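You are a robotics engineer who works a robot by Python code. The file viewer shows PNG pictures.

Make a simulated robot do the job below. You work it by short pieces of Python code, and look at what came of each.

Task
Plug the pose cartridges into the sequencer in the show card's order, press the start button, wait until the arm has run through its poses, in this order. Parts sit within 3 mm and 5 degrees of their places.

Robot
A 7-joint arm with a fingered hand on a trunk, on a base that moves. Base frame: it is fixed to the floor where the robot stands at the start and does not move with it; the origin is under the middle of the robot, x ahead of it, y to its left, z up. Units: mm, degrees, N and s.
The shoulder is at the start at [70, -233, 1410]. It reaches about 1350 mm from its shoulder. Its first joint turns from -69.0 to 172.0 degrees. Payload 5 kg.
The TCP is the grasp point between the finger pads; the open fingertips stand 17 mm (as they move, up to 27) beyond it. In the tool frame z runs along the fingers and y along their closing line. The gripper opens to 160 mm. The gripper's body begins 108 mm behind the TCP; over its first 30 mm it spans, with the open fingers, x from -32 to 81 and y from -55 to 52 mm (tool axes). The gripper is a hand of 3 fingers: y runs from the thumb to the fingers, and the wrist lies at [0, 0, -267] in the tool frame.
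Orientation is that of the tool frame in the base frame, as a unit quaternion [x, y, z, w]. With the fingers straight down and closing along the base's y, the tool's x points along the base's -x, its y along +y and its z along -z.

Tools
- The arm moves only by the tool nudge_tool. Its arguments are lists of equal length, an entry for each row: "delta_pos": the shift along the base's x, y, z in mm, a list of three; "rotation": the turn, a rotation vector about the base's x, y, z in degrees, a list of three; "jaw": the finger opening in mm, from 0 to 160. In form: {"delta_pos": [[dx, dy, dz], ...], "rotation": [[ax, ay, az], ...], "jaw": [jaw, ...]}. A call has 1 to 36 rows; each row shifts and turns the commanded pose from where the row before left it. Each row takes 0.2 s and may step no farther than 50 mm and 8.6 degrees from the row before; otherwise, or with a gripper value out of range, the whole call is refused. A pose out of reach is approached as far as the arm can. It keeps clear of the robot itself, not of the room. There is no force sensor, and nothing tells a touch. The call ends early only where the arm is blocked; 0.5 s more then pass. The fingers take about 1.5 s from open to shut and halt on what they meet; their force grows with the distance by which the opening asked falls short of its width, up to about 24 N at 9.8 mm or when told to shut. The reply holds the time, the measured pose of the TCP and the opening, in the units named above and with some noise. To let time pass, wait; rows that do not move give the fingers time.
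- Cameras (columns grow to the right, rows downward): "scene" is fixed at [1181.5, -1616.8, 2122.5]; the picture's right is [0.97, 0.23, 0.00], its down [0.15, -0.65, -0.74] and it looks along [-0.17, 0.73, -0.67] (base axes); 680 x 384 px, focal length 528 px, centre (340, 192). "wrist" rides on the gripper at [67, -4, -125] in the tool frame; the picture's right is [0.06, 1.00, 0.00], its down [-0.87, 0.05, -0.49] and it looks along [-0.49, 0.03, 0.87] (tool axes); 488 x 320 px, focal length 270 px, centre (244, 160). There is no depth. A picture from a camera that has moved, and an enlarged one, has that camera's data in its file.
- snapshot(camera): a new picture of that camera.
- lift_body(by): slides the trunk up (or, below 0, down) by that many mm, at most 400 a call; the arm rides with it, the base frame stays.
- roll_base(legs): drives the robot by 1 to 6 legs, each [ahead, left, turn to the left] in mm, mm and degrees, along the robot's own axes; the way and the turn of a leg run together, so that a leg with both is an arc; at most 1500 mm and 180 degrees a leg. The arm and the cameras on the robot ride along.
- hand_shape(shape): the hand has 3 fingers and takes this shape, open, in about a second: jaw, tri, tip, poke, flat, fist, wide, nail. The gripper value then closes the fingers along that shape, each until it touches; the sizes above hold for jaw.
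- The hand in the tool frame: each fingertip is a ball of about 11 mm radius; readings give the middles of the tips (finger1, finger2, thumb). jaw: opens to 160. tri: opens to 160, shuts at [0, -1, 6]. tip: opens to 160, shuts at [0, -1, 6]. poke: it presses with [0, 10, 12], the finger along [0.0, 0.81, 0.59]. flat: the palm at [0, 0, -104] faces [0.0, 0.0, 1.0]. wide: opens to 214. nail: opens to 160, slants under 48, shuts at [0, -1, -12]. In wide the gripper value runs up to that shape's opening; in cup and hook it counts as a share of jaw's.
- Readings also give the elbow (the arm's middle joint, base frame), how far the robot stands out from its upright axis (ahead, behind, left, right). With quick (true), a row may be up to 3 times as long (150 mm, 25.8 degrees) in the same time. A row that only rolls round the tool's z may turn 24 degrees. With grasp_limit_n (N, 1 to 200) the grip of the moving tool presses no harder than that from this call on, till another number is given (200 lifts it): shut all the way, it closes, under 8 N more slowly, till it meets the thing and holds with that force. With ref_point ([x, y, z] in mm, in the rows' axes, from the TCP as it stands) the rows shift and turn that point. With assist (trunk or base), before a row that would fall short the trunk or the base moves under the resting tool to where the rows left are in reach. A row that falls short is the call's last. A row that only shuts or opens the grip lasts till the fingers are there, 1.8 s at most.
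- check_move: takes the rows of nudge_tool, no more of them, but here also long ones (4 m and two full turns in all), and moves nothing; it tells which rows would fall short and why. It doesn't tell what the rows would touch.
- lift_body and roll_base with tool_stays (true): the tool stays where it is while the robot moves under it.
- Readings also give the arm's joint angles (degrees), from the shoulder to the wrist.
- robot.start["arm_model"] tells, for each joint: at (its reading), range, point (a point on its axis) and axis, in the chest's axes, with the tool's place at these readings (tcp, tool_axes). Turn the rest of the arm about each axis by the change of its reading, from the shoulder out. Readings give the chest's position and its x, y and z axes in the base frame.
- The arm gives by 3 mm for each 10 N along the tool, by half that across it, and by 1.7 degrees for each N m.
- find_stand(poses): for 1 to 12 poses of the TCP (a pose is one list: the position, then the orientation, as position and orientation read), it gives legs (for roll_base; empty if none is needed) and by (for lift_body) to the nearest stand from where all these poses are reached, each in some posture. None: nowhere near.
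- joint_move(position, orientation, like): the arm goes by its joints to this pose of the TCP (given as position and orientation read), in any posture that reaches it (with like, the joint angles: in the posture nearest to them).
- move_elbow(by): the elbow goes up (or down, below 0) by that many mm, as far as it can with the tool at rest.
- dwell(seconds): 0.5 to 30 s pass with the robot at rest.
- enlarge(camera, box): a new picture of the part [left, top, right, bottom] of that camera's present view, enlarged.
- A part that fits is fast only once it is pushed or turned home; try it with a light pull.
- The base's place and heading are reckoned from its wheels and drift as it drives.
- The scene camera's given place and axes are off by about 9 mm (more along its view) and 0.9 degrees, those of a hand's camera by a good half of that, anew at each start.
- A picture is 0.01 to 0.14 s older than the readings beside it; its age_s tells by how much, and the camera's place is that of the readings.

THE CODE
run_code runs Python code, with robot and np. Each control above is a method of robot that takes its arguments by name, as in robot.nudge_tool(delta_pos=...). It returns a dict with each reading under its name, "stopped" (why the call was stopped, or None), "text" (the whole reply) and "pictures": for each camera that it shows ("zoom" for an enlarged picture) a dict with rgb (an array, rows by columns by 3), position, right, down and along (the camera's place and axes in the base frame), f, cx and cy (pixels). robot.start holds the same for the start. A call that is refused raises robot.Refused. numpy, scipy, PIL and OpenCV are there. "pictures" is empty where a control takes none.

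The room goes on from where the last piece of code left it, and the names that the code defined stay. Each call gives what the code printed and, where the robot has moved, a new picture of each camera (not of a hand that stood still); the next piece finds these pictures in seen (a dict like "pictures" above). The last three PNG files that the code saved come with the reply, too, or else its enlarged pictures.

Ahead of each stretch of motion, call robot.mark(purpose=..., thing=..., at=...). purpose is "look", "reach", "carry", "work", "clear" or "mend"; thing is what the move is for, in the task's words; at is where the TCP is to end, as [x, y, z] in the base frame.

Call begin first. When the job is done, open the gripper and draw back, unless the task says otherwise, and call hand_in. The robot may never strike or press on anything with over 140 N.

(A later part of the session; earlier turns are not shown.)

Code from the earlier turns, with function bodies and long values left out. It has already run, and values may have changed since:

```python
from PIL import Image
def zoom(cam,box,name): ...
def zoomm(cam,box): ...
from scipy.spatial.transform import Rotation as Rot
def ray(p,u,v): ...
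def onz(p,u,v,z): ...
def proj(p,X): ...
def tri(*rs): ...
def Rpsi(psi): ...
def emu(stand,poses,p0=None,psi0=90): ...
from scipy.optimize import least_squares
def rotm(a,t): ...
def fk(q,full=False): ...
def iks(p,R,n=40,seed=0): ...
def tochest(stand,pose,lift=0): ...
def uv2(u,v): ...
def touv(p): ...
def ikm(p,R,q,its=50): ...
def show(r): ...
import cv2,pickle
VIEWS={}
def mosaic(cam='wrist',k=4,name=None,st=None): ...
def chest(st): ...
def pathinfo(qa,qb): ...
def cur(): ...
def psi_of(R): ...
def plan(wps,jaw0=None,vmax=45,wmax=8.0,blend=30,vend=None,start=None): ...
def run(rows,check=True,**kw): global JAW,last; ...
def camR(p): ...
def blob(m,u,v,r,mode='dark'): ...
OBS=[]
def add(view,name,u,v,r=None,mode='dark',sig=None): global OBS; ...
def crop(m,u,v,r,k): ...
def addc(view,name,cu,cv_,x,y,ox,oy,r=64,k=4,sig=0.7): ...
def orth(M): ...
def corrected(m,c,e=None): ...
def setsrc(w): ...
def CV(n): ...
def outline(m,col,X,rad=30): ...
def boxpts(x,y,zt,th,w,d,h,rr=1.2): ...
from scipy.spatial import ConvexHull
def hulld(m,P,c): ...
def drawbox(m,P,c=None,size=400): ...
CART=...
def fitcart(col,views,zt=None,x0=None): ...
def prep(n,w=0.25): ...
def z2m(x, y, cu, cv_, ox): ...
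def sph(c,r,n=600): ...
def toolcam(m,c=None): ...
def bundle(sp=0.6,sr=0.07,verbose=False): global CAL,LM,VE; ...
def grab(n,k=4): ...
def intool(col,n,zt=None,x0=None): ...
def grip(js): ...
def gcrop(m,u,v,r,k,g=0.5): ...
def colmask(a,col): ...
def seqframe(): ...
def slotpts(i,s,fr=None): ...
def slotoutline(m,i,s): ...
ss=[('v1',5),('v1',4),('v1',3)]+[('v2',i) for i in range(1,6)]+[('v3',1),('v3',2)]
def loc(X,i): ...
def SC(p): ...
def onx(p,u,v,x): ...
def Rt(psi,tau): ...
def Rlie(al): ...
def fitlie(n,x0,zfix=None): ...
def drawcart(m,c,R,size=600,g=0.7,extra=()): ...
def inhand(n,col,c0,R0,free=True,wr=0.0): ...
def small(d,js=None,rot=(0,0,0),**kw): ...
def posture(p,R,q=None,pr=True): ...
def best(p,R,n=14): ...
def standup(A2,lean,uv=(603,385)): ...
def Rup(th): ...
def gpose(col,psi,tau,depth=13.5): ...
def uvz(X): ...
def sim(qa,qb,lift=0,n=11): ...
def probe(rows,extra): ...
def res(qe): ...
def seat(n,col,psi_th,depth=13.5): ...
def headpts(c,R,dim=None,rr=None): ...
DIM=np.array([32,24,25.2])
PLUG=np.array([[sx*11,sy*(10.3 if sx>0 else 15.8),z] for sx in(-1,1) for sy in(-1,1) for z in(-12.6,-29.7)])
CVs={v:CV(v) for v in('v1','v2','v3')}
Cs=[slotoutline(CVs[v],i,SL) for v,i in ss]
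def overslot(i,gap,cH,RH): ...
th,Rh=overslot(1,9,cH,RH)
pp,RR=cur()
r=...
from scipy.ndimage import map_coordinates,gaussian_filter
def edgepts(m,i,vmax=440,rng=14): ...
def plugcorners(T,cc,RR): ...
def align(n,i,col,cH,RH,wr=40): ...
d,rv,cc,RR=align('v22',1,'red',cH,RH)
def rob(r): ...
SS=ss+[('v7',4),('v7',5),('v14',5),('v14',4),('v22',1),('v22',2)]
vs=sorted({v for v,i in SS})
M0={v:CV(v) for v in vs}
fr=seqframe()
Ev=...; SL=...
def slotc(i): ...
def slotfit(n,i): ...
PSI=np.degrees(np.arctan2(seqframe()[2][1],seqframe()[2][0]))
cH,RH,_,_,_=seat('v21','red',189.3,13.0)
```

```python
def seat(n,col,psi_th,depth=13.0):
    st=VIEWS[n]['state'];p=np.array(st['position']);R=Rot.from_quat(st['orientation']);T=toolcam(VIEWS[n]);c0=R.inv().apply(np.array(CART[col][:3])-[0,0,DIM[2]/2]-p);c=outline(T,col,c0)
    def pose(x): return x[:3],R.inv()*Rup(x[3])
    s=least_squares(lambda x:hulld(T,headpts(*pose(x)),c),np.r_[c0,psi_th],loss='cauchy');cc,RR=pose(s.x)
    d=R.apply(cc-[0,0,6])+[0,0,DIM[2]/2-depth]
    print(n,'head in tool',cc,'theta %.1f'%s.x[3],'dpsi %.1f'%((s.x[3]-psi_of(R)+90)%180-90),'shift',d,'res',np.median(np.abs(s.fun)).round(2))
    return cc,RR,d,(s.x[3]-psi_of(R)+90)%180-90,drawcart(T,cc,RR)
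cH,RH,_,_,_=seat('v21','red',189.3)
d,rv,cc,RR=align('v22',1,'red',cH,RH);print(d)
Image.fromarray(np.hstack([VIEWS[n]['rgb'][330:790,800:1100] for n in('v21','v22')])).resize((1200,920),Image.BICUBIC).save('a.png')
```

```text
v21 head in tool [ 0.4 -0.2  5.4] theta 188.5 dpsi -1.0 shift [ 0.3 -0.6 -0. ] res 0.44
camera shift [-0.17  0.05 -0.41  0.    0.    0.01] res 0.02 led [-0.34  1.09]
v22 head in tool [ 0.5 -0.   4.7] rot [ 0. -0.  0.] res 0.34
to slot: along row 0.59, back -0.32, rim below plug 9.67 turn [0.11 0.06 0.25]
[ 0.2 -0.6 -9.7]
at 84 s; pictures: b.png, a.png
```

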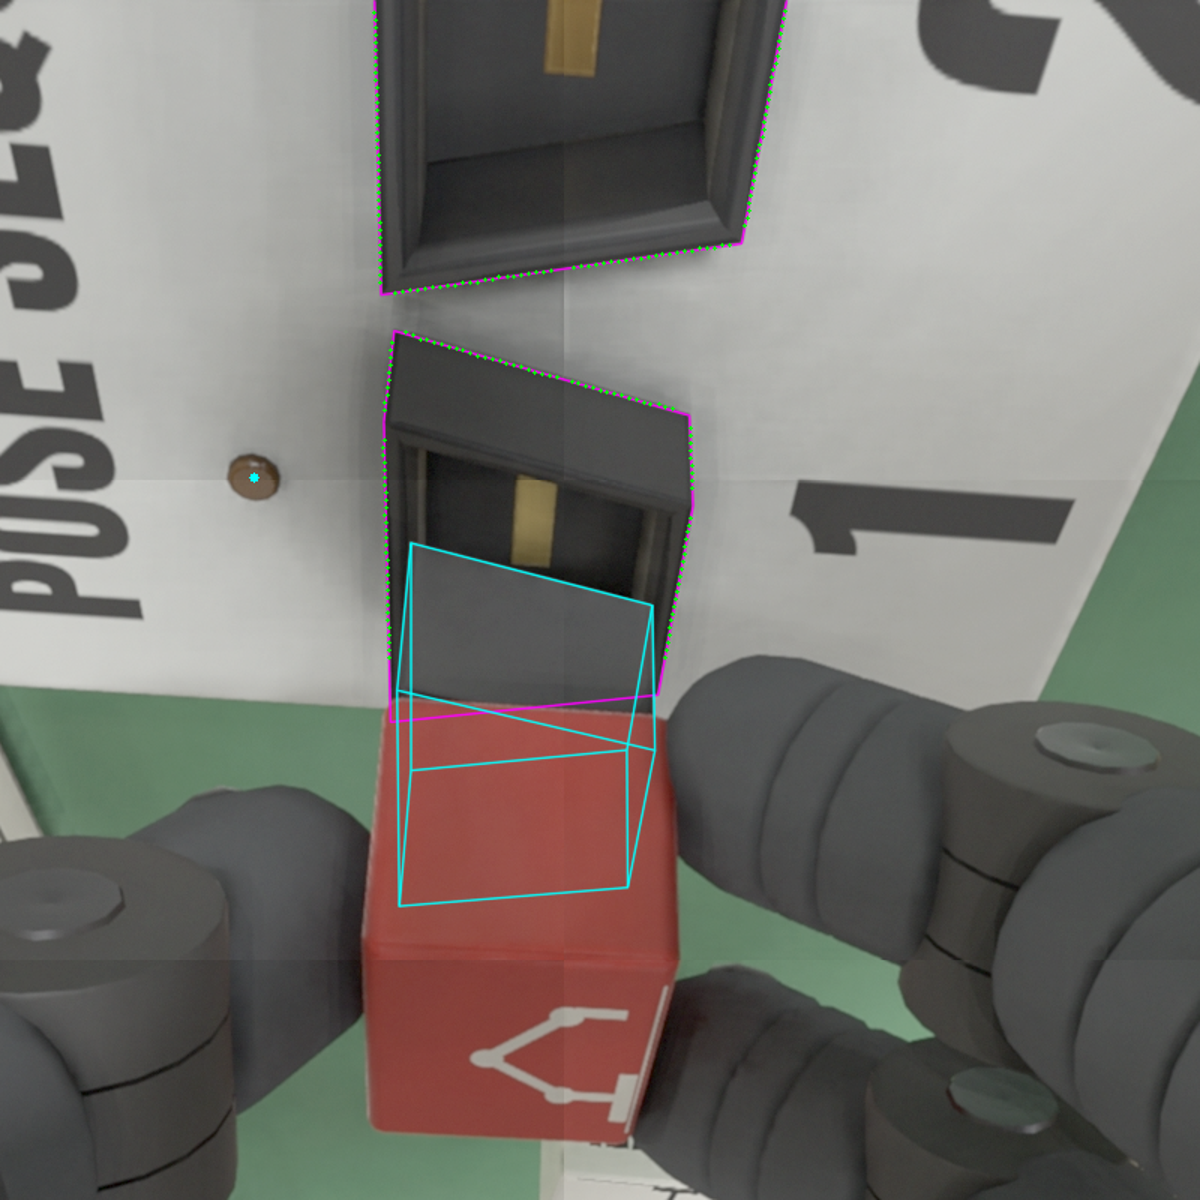

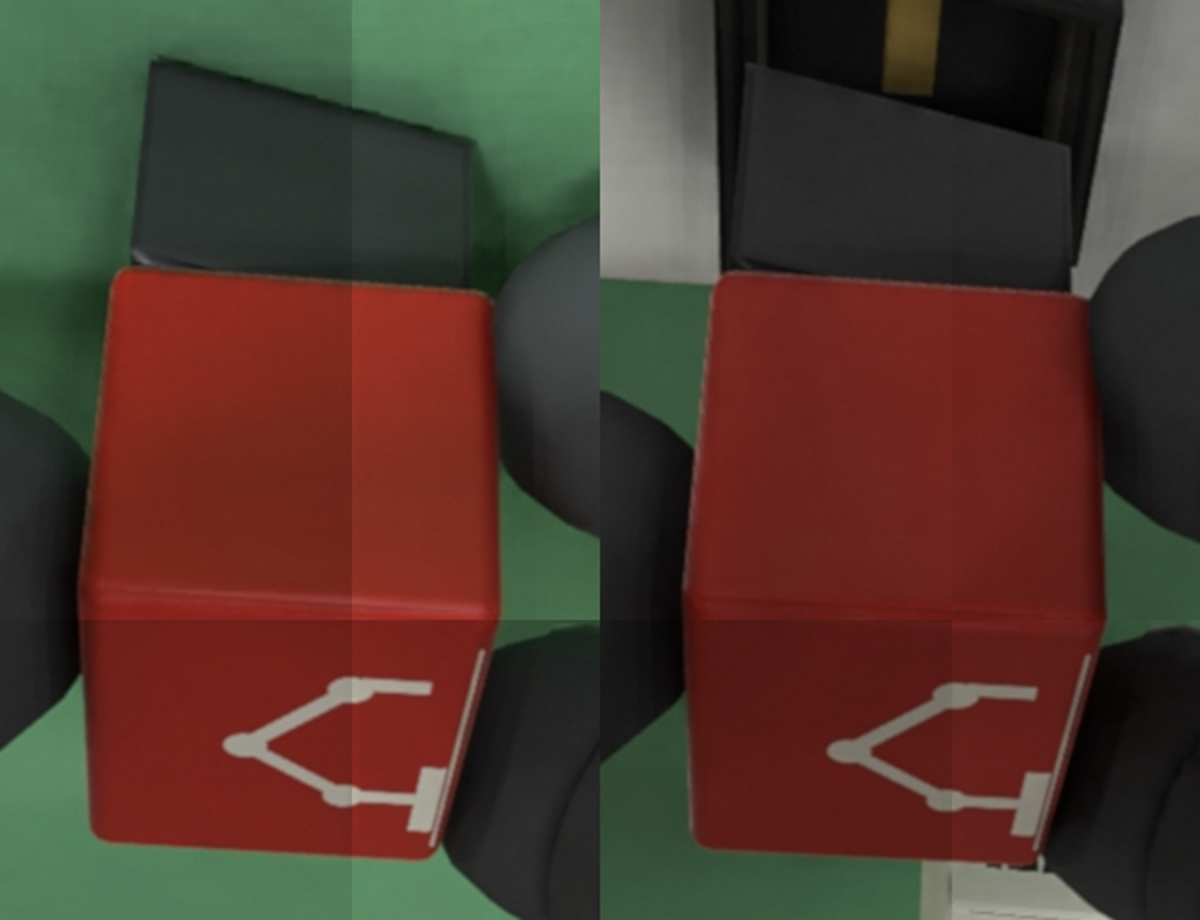

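```python
c_,e_,n_,_=seqframe();pp,R_=cur()
def rowsz(ds,jaw=0,**kw):
    return run(dict(delta_pos=[list(map(float,d)) for d in ds],rotation=[[0,0,0]]*len(ds),jaw=[jaw]*len(ds)),check=False,**kw)
lat=0.6*e_-0.7*n_
robot.mark(purpose='carry',thing='LOW cartridge into slot 1',at=(pp+lat-[0,0,16.5]).tolist())
r=rowsz([lat+[0,0,-5],[0,0,-4.5],[0,0,-3.5],[0,0,-3.5]])
m=grab('v23');d,rv,cc,RR=align('v23',1,'red',cH,RH)
```

```text
4 rows; psi 226.0 {'stopped': None, 'clock': 85.3, 'position': [806.3, -402.6, 876.8], 'orientation': [0.899, -0.364, -0.226, -0.088], 'width': 20.3, 'fingertips': [[15.3, 20.7, 5.8], [-15.8, 19.5, 5.9], [0.6, -21.8, 4.6]], 'joint angles': [53.2, 51.9, -69.6, 119.3, -70.0, -6.1, -41.2], 'elbow': [968.9, -939.1, 1195.7], 'robot x, y, heading': [275.9, -641.7, 36.8], 'chest position': [285.4, -643.7, 1408.8]}
cam in tool [  66.5   -4.6 -124.5] [0.01, -0.12, -0.06]
camera shift [ 0.11  0.08  0.53  0.    0.   -0.01] res 0.02 led [-0.66  1.04]
v23 head in tool [0.3 0.1 4.3] rot [-0.   0.   0.2] res 0.32
to slot: along row 0.15, back -0.13, rim below plug -5.53 turn [ 0.21 -0.04  0.37]
at 85 s; pictures: scene, wrist, b.png
```

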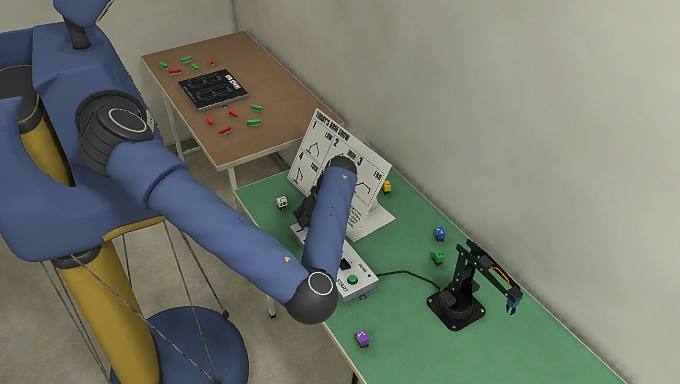

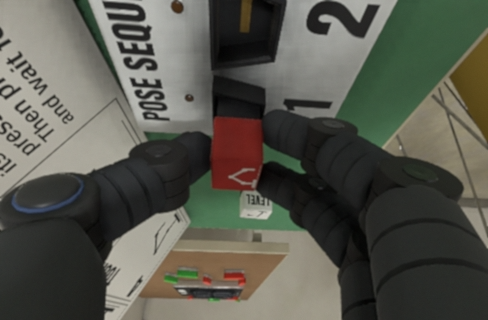

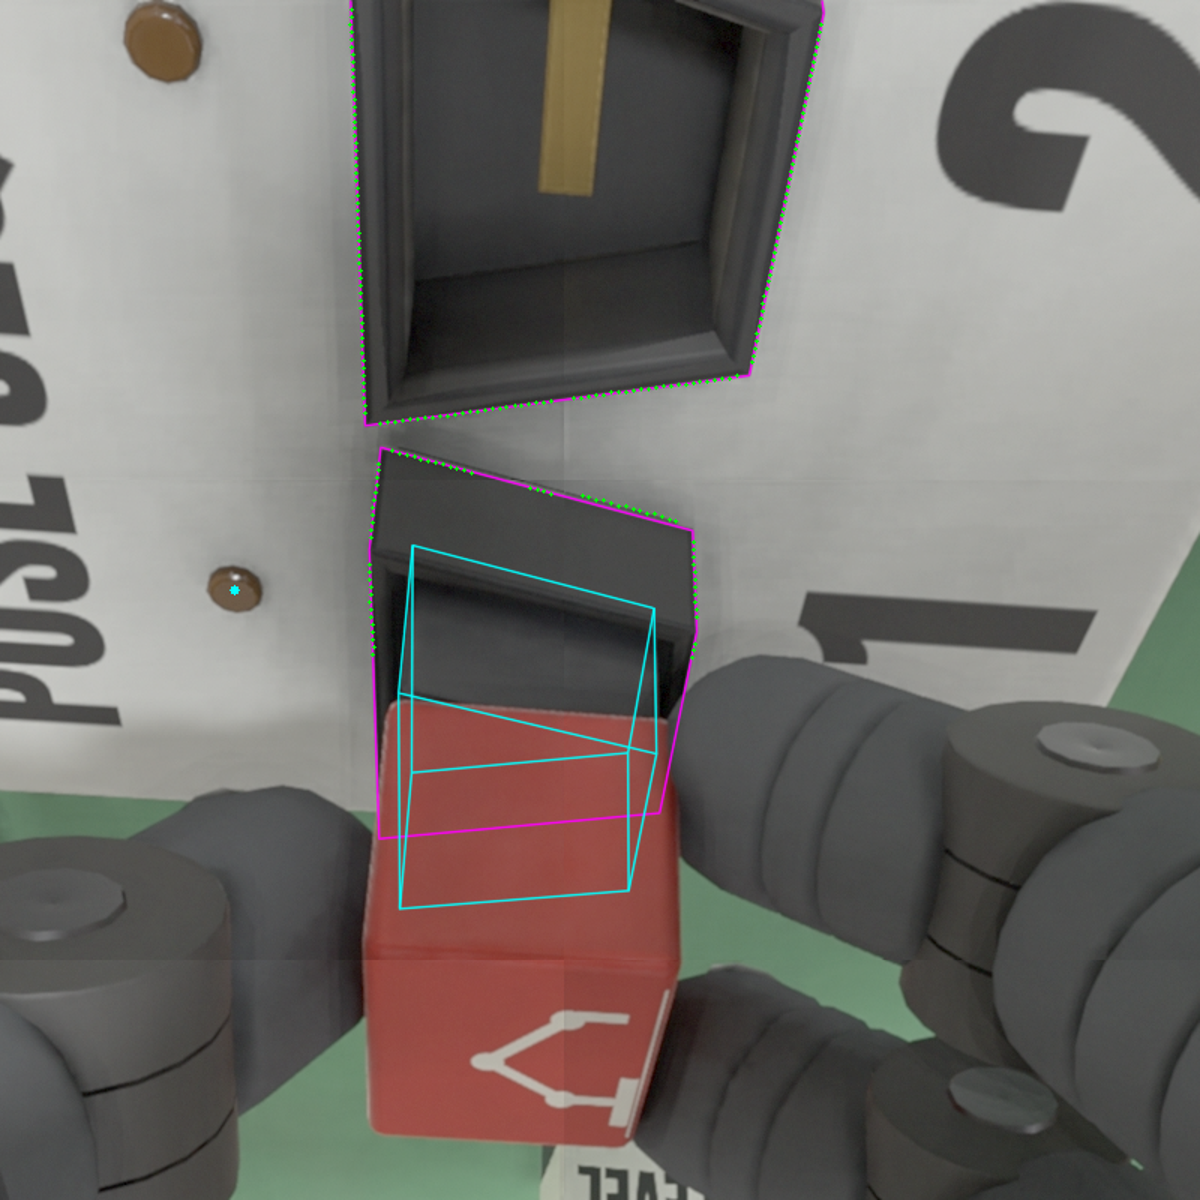

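```python
pp,R_=cur()
robot.mark(purpose='work',thing='LOW cartridge: press home in slot 1',at=(pp-[0,0,8]).tolist())
r=rowsz([[0,0,-1.5],[0,0,-2.5],[0,0,-2],[0,0,-2]],grasp_limit_n=14)
m=grab('v24');d,rv,cc,RR=align('v24',1,'red',cH,RH)
```

```text
4 rows; psi 226.0 {'stopped': None, 'clock': 86.5, 'position': [806.4, -402.8, 871.2], 'orientation': [0.899, -0.364, -0.227, -0.088], 'width': 20.6, 'fingertips': [[15.3, 20.7, 5.8], [-15.8, 19.5, 5.9], [-0.6, -21.1, 4.0]], 'joint angles': [52.7, 51.8, -69.8, 118.7, -69.6, -6.4, -41.9], 'elbow': [968.6, -939.0, 1190.6], 'robot x, y, heading': [276.0, -641.8, 36.8], 'chest position': [284.1, -645.4, 1408.1]}
cam in tool [  66.4   -4.5 -123.2] [-0.09, -0.04, -0.12]
camera shift [ 0.56  0.46 -0.31  0.01  0.   -0.01] res 0.02 led [-0.65  0.7 ]
v24 head in tool [0.2 0.6 3.4] rot [ 0.2 -0.2  0.3] res 0.42
to slot: along row 0.24, back -0.08, rim below plug -11.55 turn [-0.1  -0.23  0.5 ]
at 86 s; pictures: scene, wrist, b.png
```

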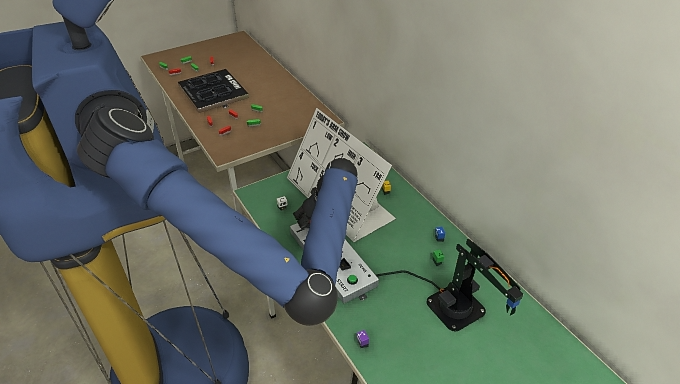

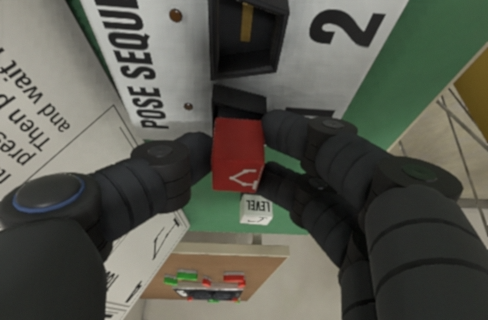

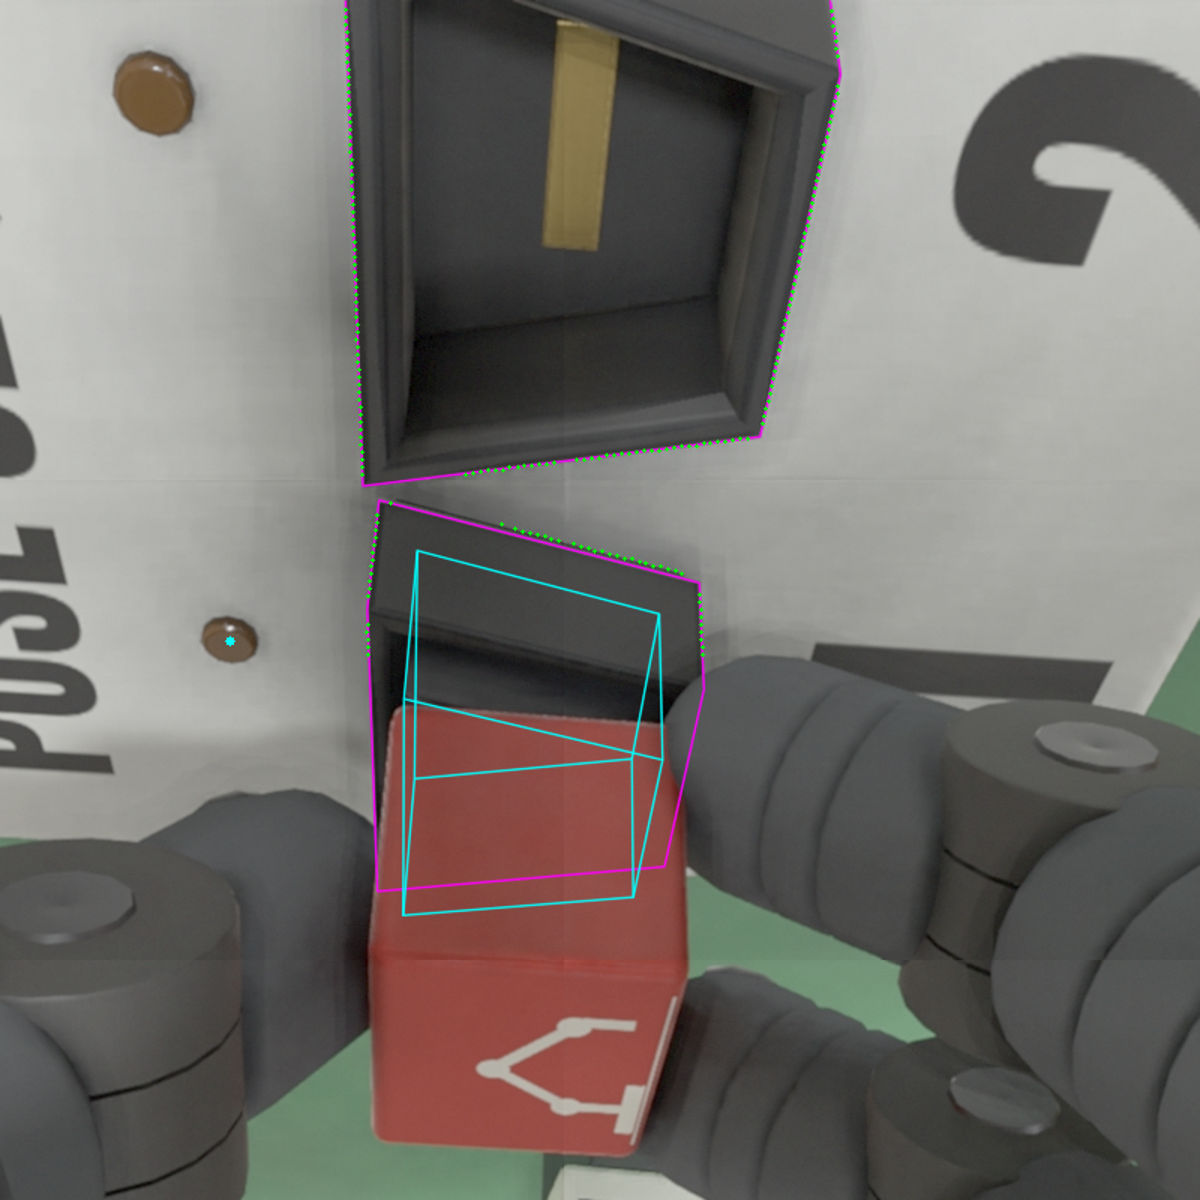

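```python
m,_=slotfit('v24',1)
for z in(0,1,2,3):
    X=[onz(m,600+u/1.5,v/1.5,seqframe()[0][2]+z) for u,v in[(415,338),(718,295)]];c_,e_,n_,pt=seqframe()
    print(z-SL[6],[np.array([(x-slotc(2))@e_,(x-slotc(2))@n_]) for x in X])
pp,R_=cur()
robot.mark(purpose='work',thing='LOW cartridge: press home in slot 1',at=(pp-[0,0,2]).tolist())
r=rowsz([[0,0,-2],[0,0,-2]],grasp_limit_n=18)
m=grab('v25');d,rv,cc,RR=align('v25',1,'red',cH,RH)
```

```text
camera shift [ 0.56  0.46 -0.31  0.01  0.   -0.01] res 0.02 led [-0.65  0.7 ]
-13.876409293207118 [array([-17.4,  11.3]), array([-11.6, -11.5])]
-12.876409293207118 [array([-16.6,  11.2]), array([-10.9, -11.4])]
-11.876409293207118 [array([-15.9,  11.1]), array([-10.2, -11.2])]
-10.876409293207118 [array([-15.1,  11.1]), array([ -9.5, -11.1])]
2 rows; psi 226.0 {'stopped': None, 'clock': 86.9, 'position': [807.8, -402.5, 870.6], 'orientation': [0.899, -0.364, -0.226, -0.09], 'width': 20.4, 'fingertips': [[15.3, 20.4, 6.0], [-15.8, 19.5, 5.9], [-0.6, -21.1, 4.0]], 'joint angles': [52.6, 51.9, -69.8, 118.8, -69.4, -6.5, -42.1], 'elbow': [967.6, -942.9, 1192.0], 'robot x, y, heading': [276.0, -641.7, 36.8], 'chest position': [283.7, -645.3, 1408.3]}
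cam in tool [  66.9   -4.  -122.3] [0.04, -0.04, -0.08]
camera shift [-0.96  0.29 -0.22  0.01  0.01  0.01] res 0.04 led [-0.17  0.98]
v25 head in tool [0.2 0.5 3. ] rot [0.3 0.  0.2] res 0.44
to slot: along row -0.01, back -0.05, rim below plug -12.26 turn [-0.14  0.19  0.55]
at 87 s; pictures: scene, wrist, b.png
```

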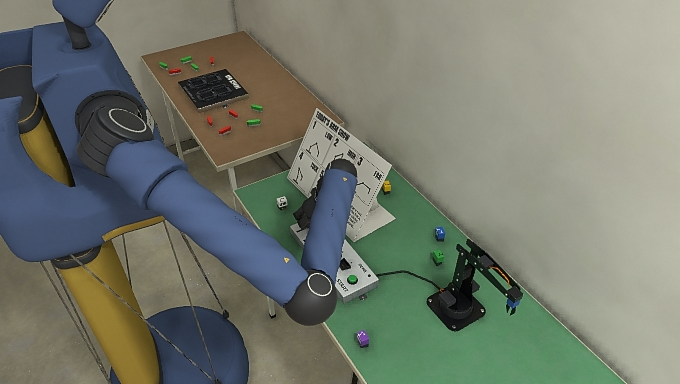

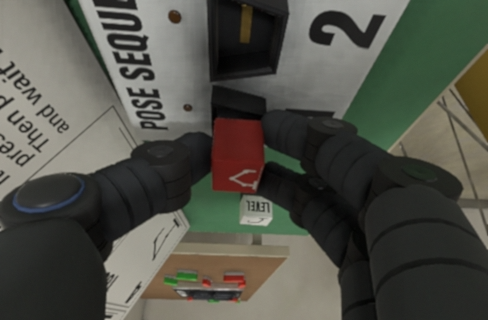

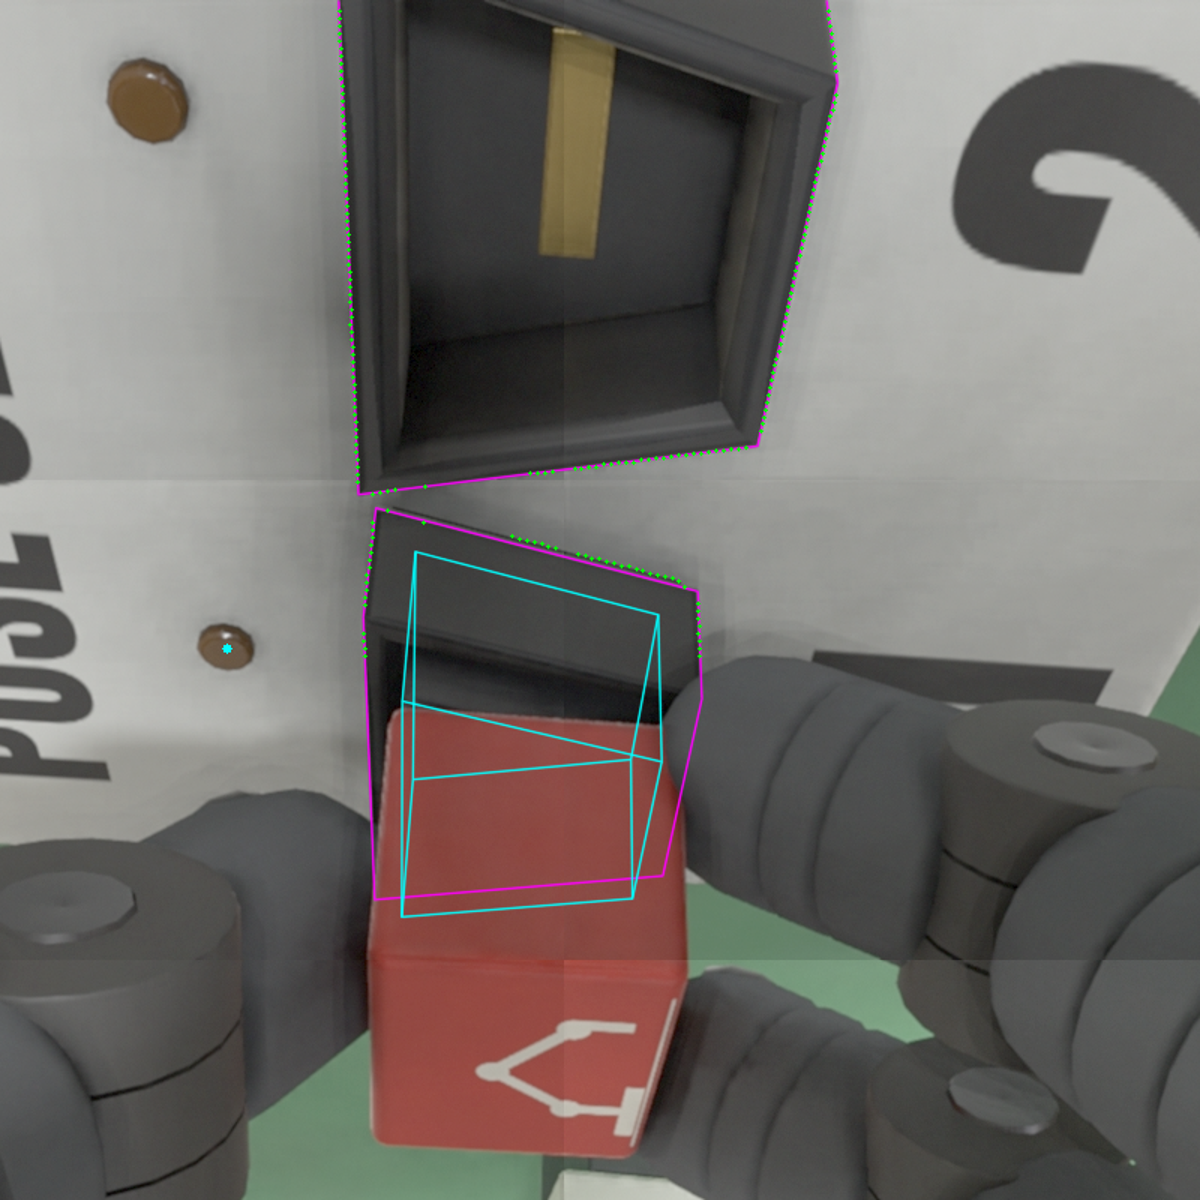

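```python
pp,R_=cur()
robot.mark(purpose='work',thing='LOW cartridge: light pull to check',at=(pp+[0,0,2]).tolist())
r=rowsz([[0,0,3.5],[0,0,3.0]],grasp_limit_n=8)
m=grab('v26');d,rv,cc,RR=align('v26',1,'red',cH,RH)
```

```text
2 rows; psi 226.0 {'stopped': None, 'clock': 87.7, 'position': [806.2, -402.4, 872.1], 'orientation': [0.899, -0.364, -0.226, -0.088], 'width': 20.3, 'fingertips': [[15.3, 21.1, 6.2], [-15.8, 19.5, 5.9], [-0.6, -21.1, 4.0]], 'joint angles': [52.7, 51.8, -69.7, 118.9, -69.7, -6.4, -41.7], 'elbow': [967.6, -942.9, 1192.0], 'robot x, y, heading': [276.0, -641.7, 36.8], 'chest position': [284.7, -644.1, 1407.8]}
cam in tool [  66.4   -5.1 -123.4] [-0.01, -0.07, -0.12]
camera shift [ 0.43 -0.5  -1.61  0.   -0.   -0.01] res 0.03 led [-0.72  1.15]
v26 head in tool [0.3 0.4 3.7] rot [ 0.2 -0.   0.2] res 0.38
to slot: along row -0.16, back 0.03, rim below plug -12.26 turn [0.06 0.08 0.49]
at 88 s; pictures: scene, wrist, b.png
```

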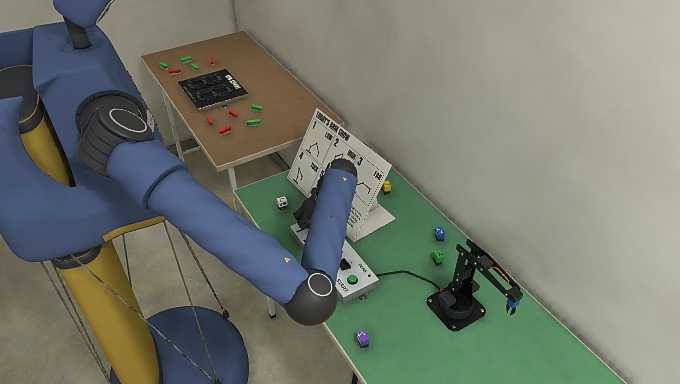

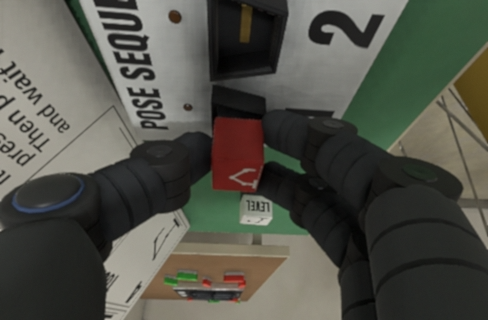

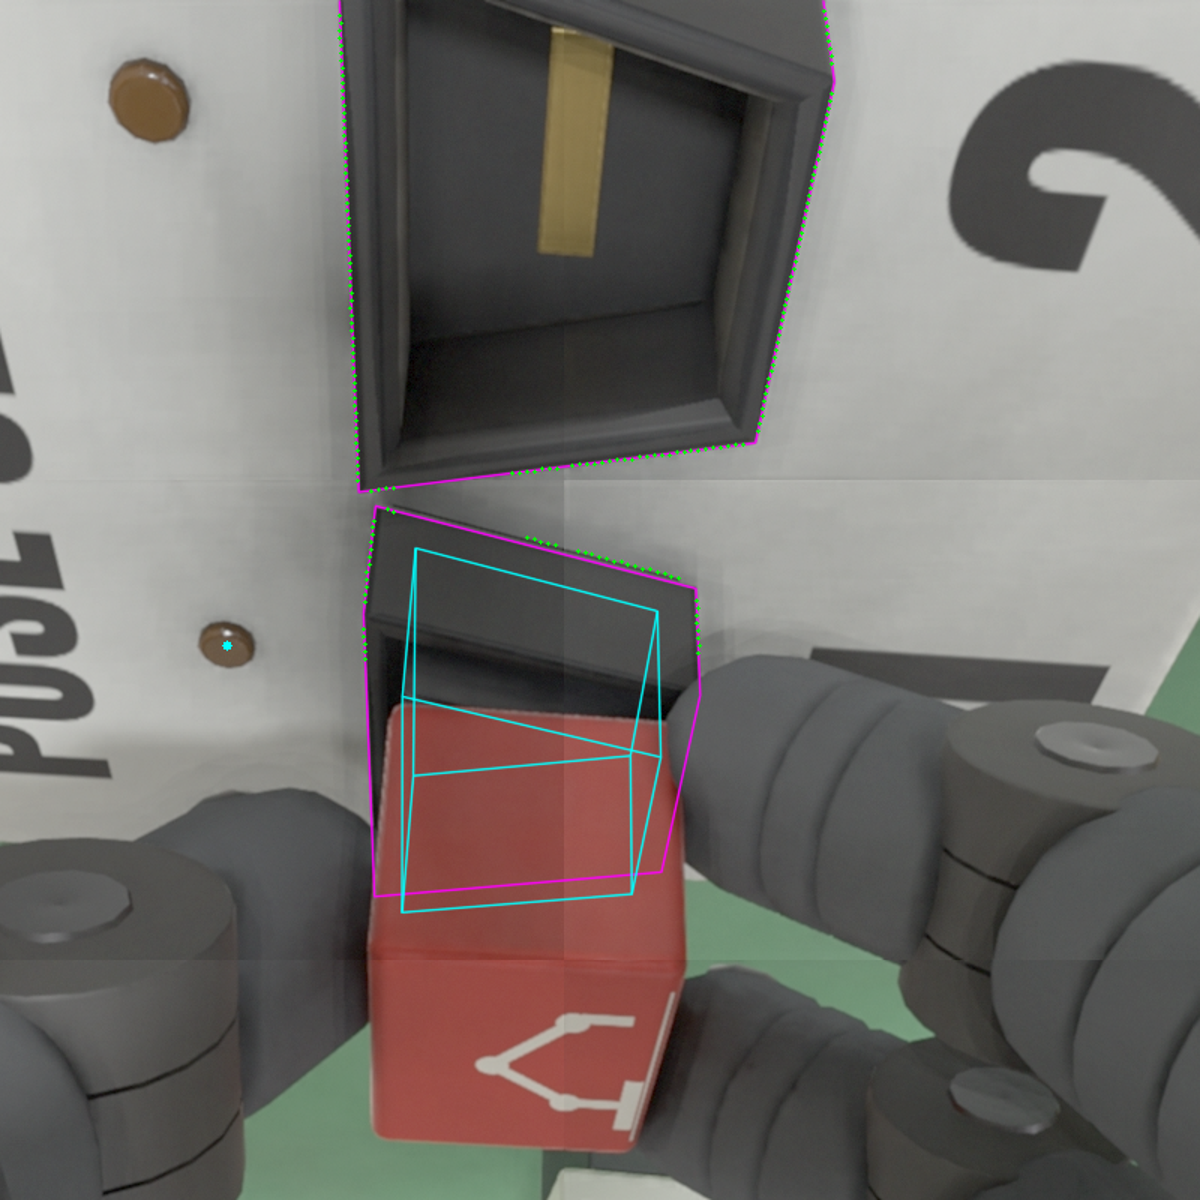

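```python
r=rowsz([[0,0,2.5],[0,0,0]])
m=grab('v27');d,rv,cc,RR=align('v27',1,'red',cH,RH)
```

```text
2 rows; psi 225.8 {'stopped': None, 'clock': 88.3, 'position': [807.5, -401.3, 873.0], 'orientation': [0.899, -0.366, -0.224, -0.088], 'width': 19.5, 'fingertips': [[15.3, 21.1, 6.2], [-15.8, 19.5, 5.9], [0.3, -22.6, 4.8]], 'joint angles': [52.8, 51.8, -69.7, 119.1, -69.8, -6.5, -41.5], 'elbow': [967.4, -940.2, 1190.2], 'robot x, y, heading': [276.0, -641.7, 36.8], 'chest position': [284.8, -644.8, 1408.6]}
cam in tool [  67.8   -3.6 -124.5] [-0.15, 0.15, -0.21]
camera shift [-0.73 -0.09 -1.77  0.    0.01  0.01] res 0.01 led [-0.17  1.25]
v27 head in tool [0.7 0.2 4.5] rot [-0.4  0.   0.5] res 0.36
to slot: along row -0.16, back 0.09, rim below plug -12.05 turn [ 0.67 -0.28  0.47]
at 88 s; pictures: scene, wrist, b.png
```

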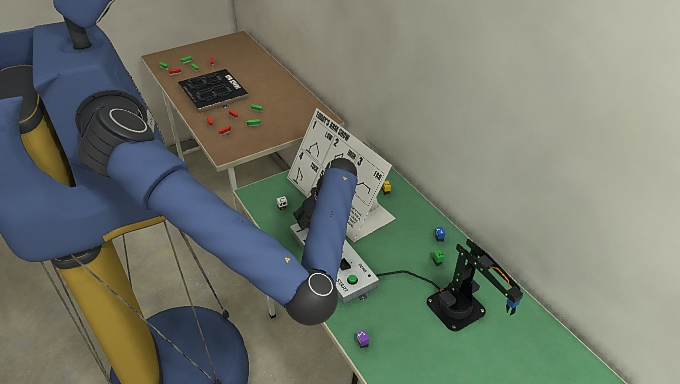

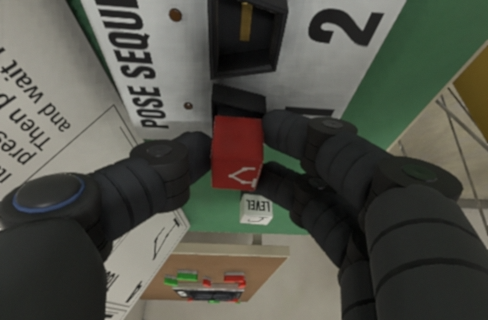

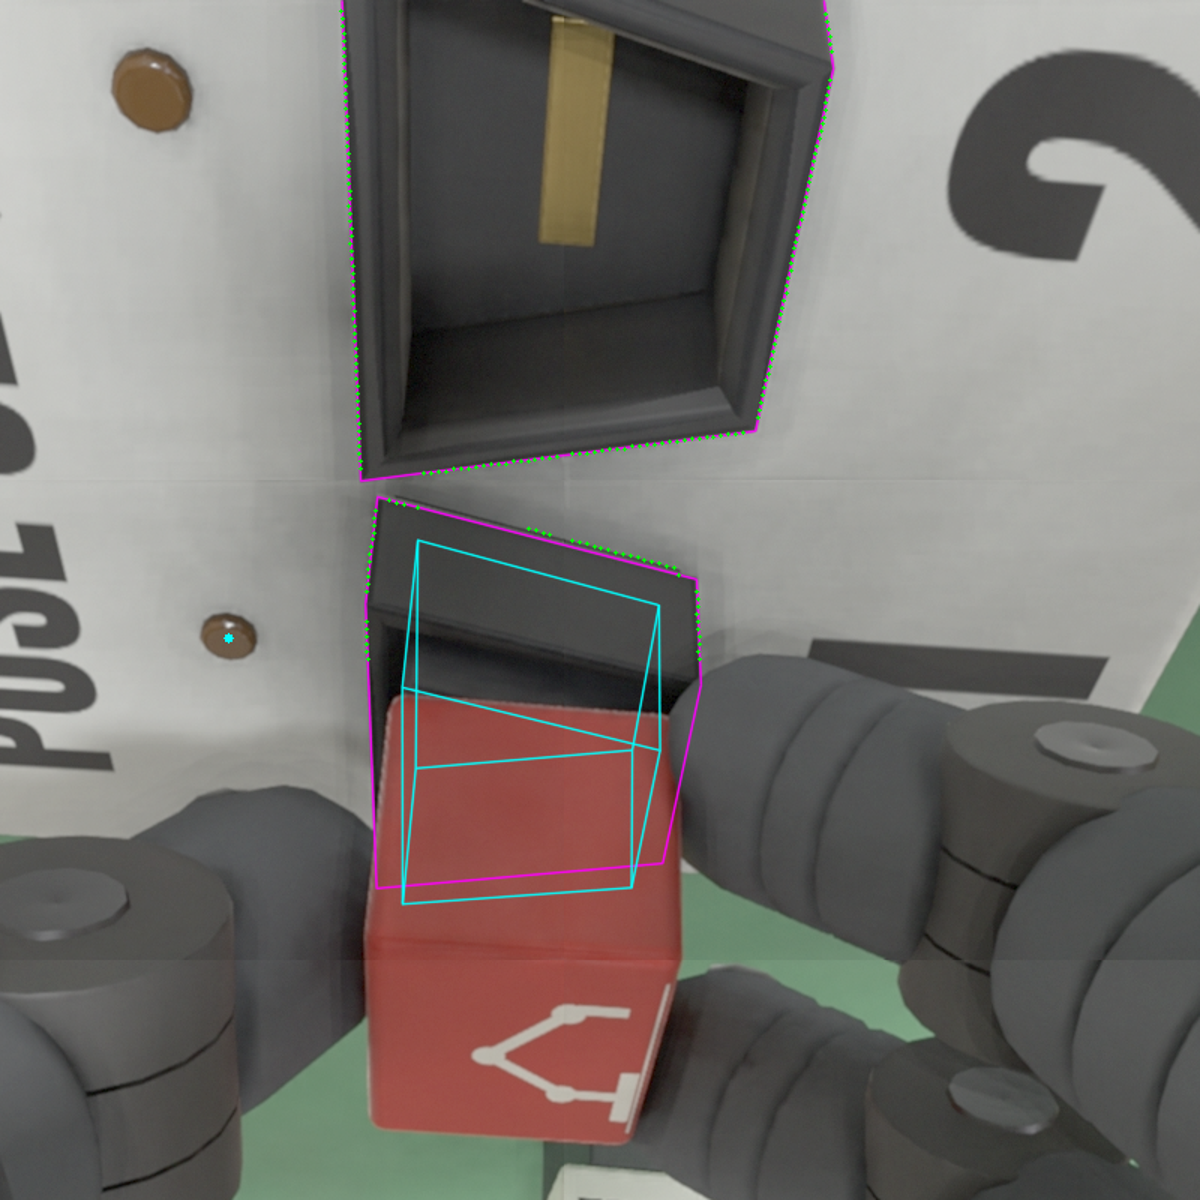

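```python
pp,R_=cur();back=-R_.apply([0,0,1])
robot.mark(purpose='clear',thing='LOW cartridge',at=(pp+back*40).tolist())
r=small([0,0,-1.0],[42])
CART['yellow']=np.array([1019.5,-131.1,841.6,25.9]);tg,Rg=gpose('yellow',205.9,-22,13.0)
pp,R_=cur();hov=tg-Rg.apply([0,0,55])
rows=plan([(pp+back*40+[0,0,10],R_,44,30),(np.r_[uv2(345,215),1050],Rt(220,12),46),(np.r_[uv2(315,370),1140],Rt(213,-3),46),(np.r_[uv2(270,505),1110],Rt(207,-15),46),(hov+[0,0,50],Rg,46),(hov,Rg,46,25)],blend=24)
print(len(rows['jaw']),probe(rows,[((tg-hov).tolist(),[0,0,0])]))
robot.mark(purpose='reach',thing='HIGH cartridge',at=tg.tolist())
r=run(rows)
if r:
    m=grab('v28');Image.fromarray(m['rgb']).save('a.png');cc,RR,d,dps,im=seat('v28','yellow',25.9);Image.fromarray(im).save('b.png')
    z=zoom('scene',[285,200,345,250],'z.png')
```

```text
1 rows; psi 225.9 {'stopped': None, 'clock': 89.7, 'position': [807.3, -402.6, 871.8], 'orientation': [0.899, -0.365, -0.226, -0.09], 'width': 40.3, 'fingertips': [[15.2, 31.9, 7.2], [-14.8, 31.8, 8.0], [0.8, -33.3, 4.6]], 'joint angles': [52.7, 51.9, -69.7, 119.0, -69.6, -6.6, -41.7], 'elbow': [969.1, -941.1, 1192.4], 'robot x, y, heading': [276.0, -641.7, 36.8], 'chest position': [284.3, -644.7, 1408.7]}
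20 every row is in reach fingertips at the last pose, as now bent (base frame): [[997.0, -158.0, 835.0], [986.0, -133.0, 823.0], [104
20 rows; psi 205.9 {'stopped': None, 'clock': 94.4, 'position': [1008.8, -109.1, 885.6], 'orientation': [0.832, -0.52, 0.161, 0.105], 'width': 44.0, 'fingertips': [[14.9, 33.5, 6.4], [-14.6, 33.7, 7.2], [-1.0, -35.6, 4.8]], 'joint angles': [94.2, -9.7, -138.1, 51.7, -74.9, 26.0, -20.1], 'elbow': [838.9, -363.9, 1419.5], 'robot x, y, heading': [275.9, -641.7, 36.8], 'chest position': [283.2, -639.3, 1409.9]}
cam in tool [  66.3   -3.  -122.9] [0.05, -0.08, -0.18]
v28 head in tool [ 1.7 -0.4 59. ] theta 25.5 dpsi -0.5 shift [  9.5 -19.4 -48.8] res 0.25
z.png (384, 680, 3) {'position': array([ 1181.5, -1616.9,  2122.5]), 'right': array([1. , 0.2, 0. ]), 'down': array([ 0.2, -0.7, -0.7]), 'along': array([-0.2,  0.7, -0.7]), 'f': 4051.3, 'cx': 532.0, 'cy': -61.4, 'age_s': 0.126}
at 94 s; pictures: scene, wrist, a.png, b.png, z.png
```

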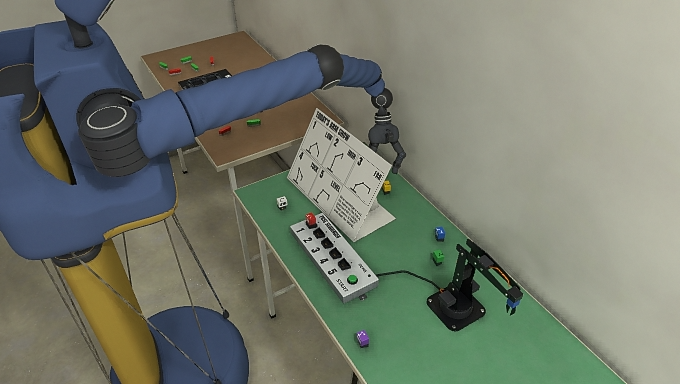

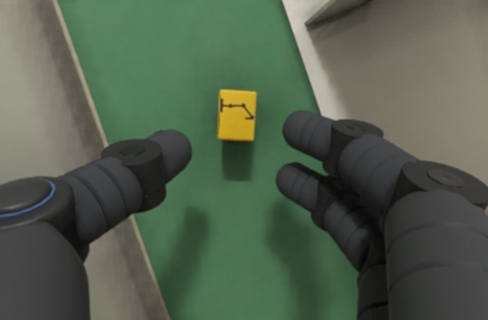

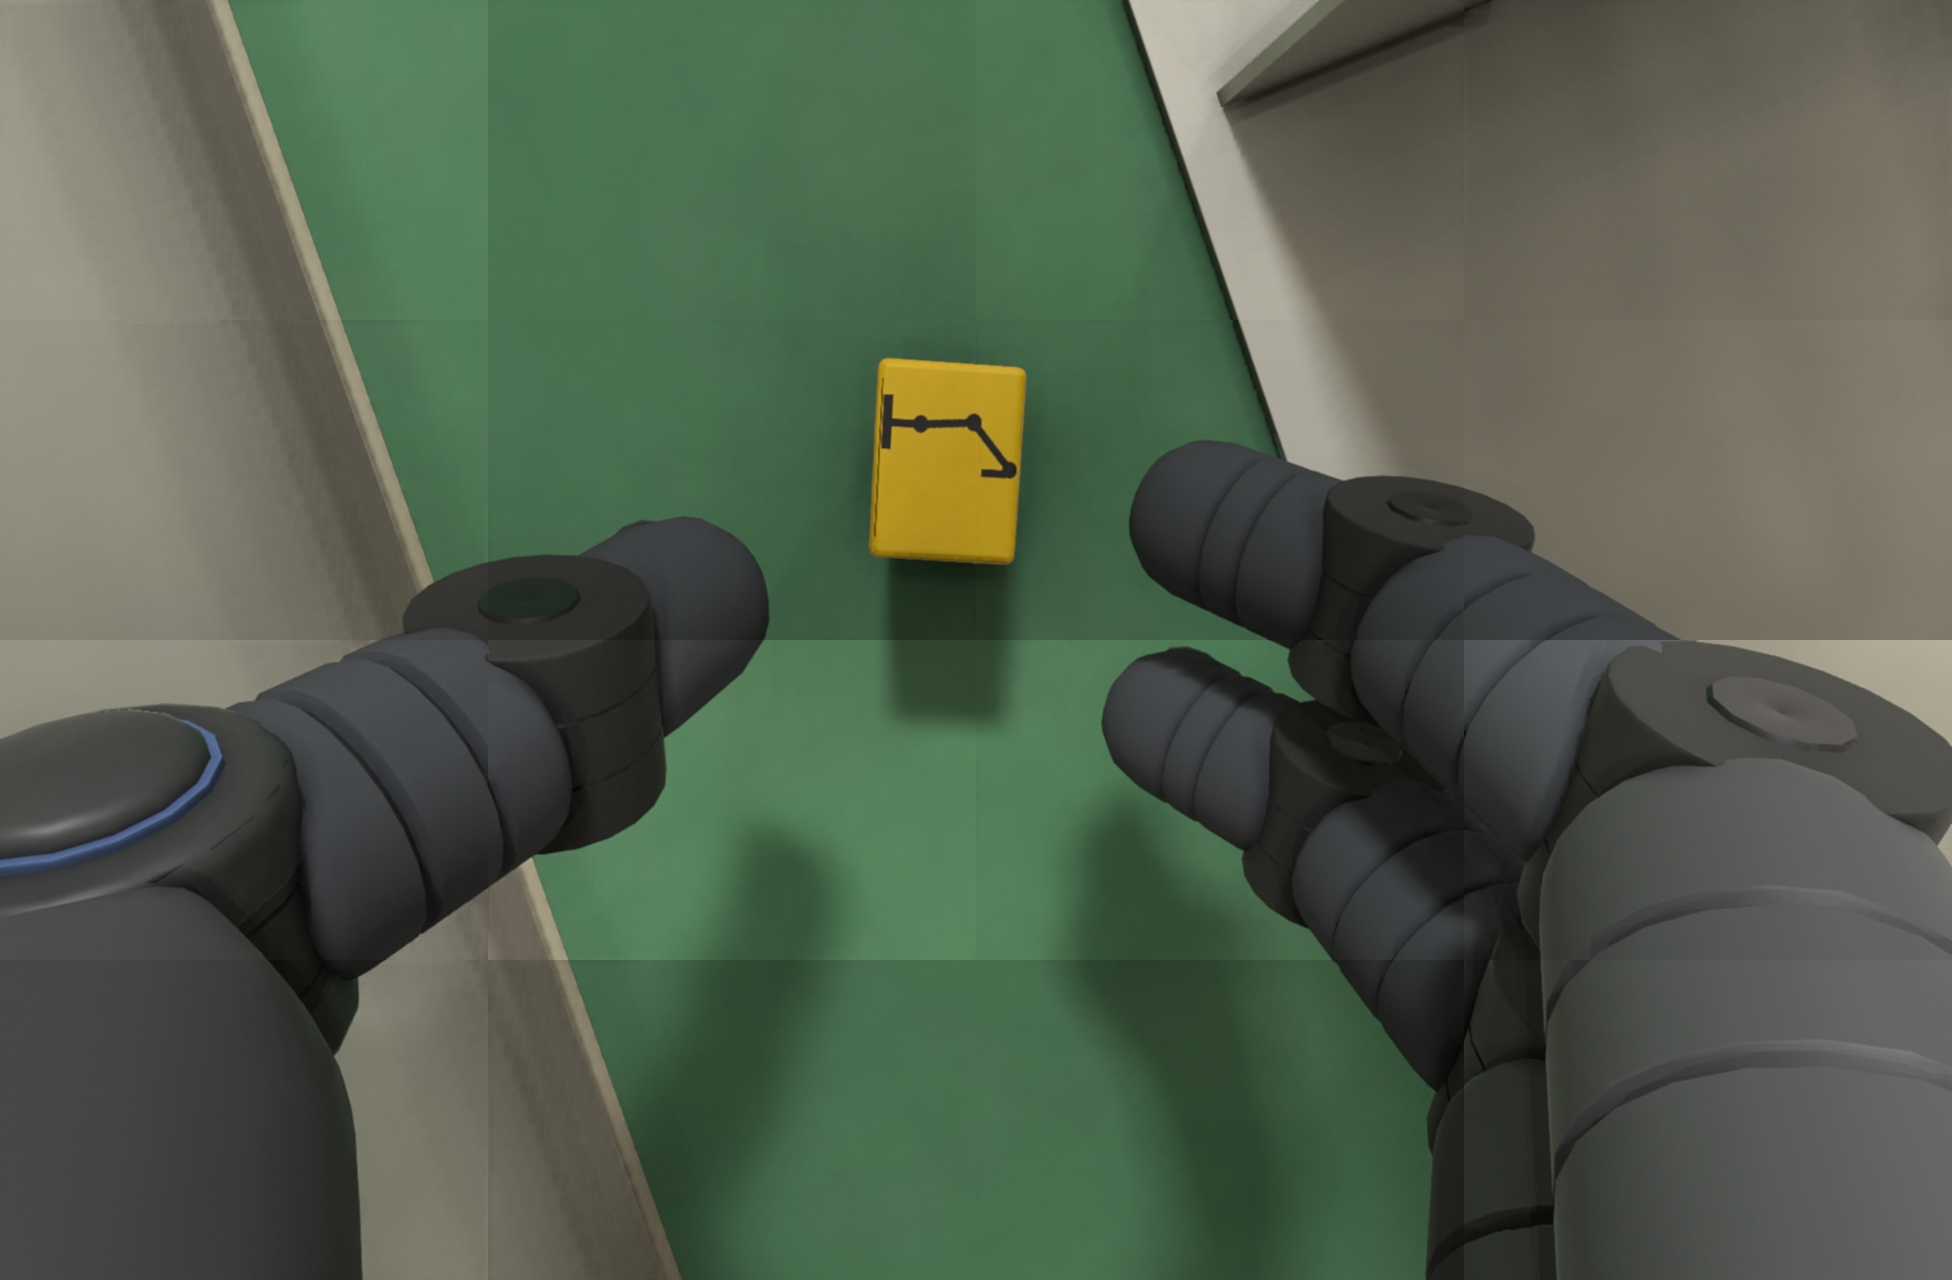

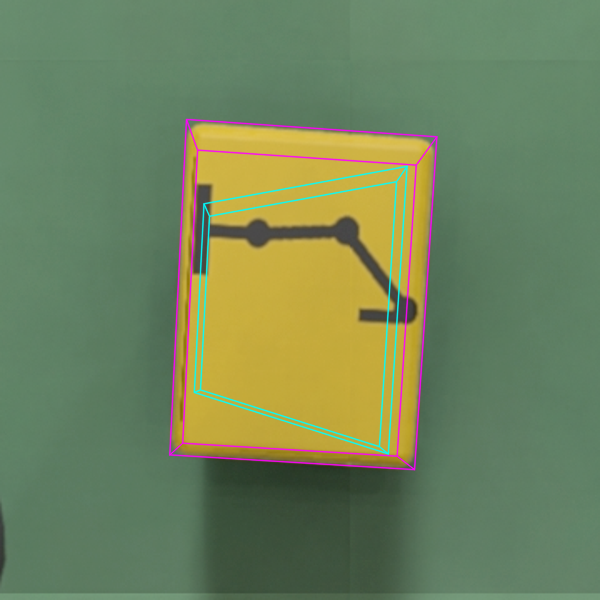

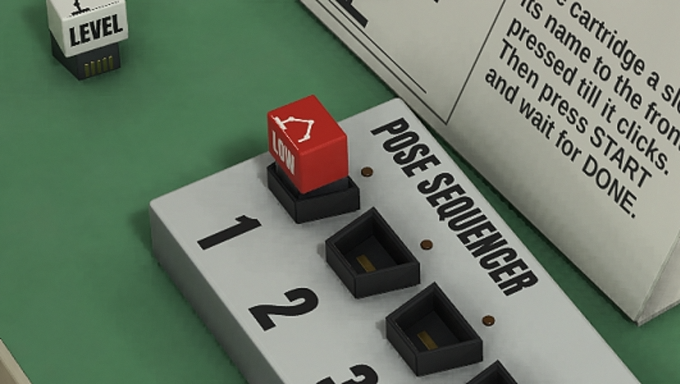

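```python
def descend_and_grip(col,th,d,dps,name,tol=1.0):
    pp,R_=cur();Rn=Rot.from_euler('z',dps,degrees=True)*R_
    r=run(plan([(pp+d,Rn,40,16)],blend=20))
    if not r: return None
    grab(name+'a');cc,RR,d,dps,im=seat(name+'a',col,th)
    if np.linalg.norm(d[:2])>6 or abs(d[2])>6: print('far off, stop');return None
    if np.linalg.norm(d[:2])>tol or abs(d[2])>1.8: small(d,[34])
    small([0,0,0],[0],grasp_limit_n=6)
    m=grab(name+'b');cc,RR,d,dps,im=seat(name+'b',col,th)
    Image.fromarray(m['rgb'][250:1050,400:1600]).save('a.png');Image.fromarray(im).save('b.png')
    return cc,RR
robot.mark(purpose='reach',thing='HIGH cartridge',at=(cur()[0]+d).tolist())
cH,RH=descend_and_grip('yellow',25.6,d+[0.3,-0.5,-1.2],-0.3,'y')
```

```text
5 rows; psi 206.1 {'stopped': None, 'clock': 95.9, 'position': [1019.4, -128.4, 836.2], 'orientation': [0.833, -0.519, 0.162, 0.104], 'width': 38.9, 'fingertips': [[15.5, 31.1, 7.0], [-14.9, 30.5, 6.6], [0.6, -32.0, 5.7]], 'joint angles': [90.9, -8.5, -138.9, 51.0, -72.7, 23.5, -19.8], 'elbow': [850.5, -369.6, 1390.8], 'robot x, y, heading': [276.0, -641.7, 36.8], 'chest position': [283.4, -639.3, 1409.9]}
cam in tool [  66.8   -2.9 -123.2] [0.03, -0.0, -0.09]
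ya head in tool [0.1 0.5 5. ] theta 25.6 dpsi -0.5 shift [-0.5  0.   0.6] res 0.32
1 rows; psi 206.1 {'stopped': None, 'clock': 97.3, 'position': [1019.5, -128.4, 836.2], 'orientation': [0.833, -0.519, 0.162, 0.103], 'width': 20.5, 'fingertips': [[15.1, 19.1, 6.9], [-14.6, 20.5, 6.0], [-0.8, -21.2, 4.6]], 'joint angles': [90.9, -8.5, -138.9, 51.0, -72.7, 23.5, -19.8], 'elbow': [852.7, -369.9, 1389.0], 'robot x, y, heading': [276.0, -641.7, 36.8], 'chest position': [283.4, -639.2, 1409.9]}
cam in tool [  66.7   -3.  -123.3] [0.07, 0.1, -0.06]
yb head in tool [ 0.1 -0.4  4.3] theta 26.0 dpsi -0.1 shift [0.2 0.7 1.2] res 0.35
at 97 s; pictures: scene, wrist, a.png, b.png
```

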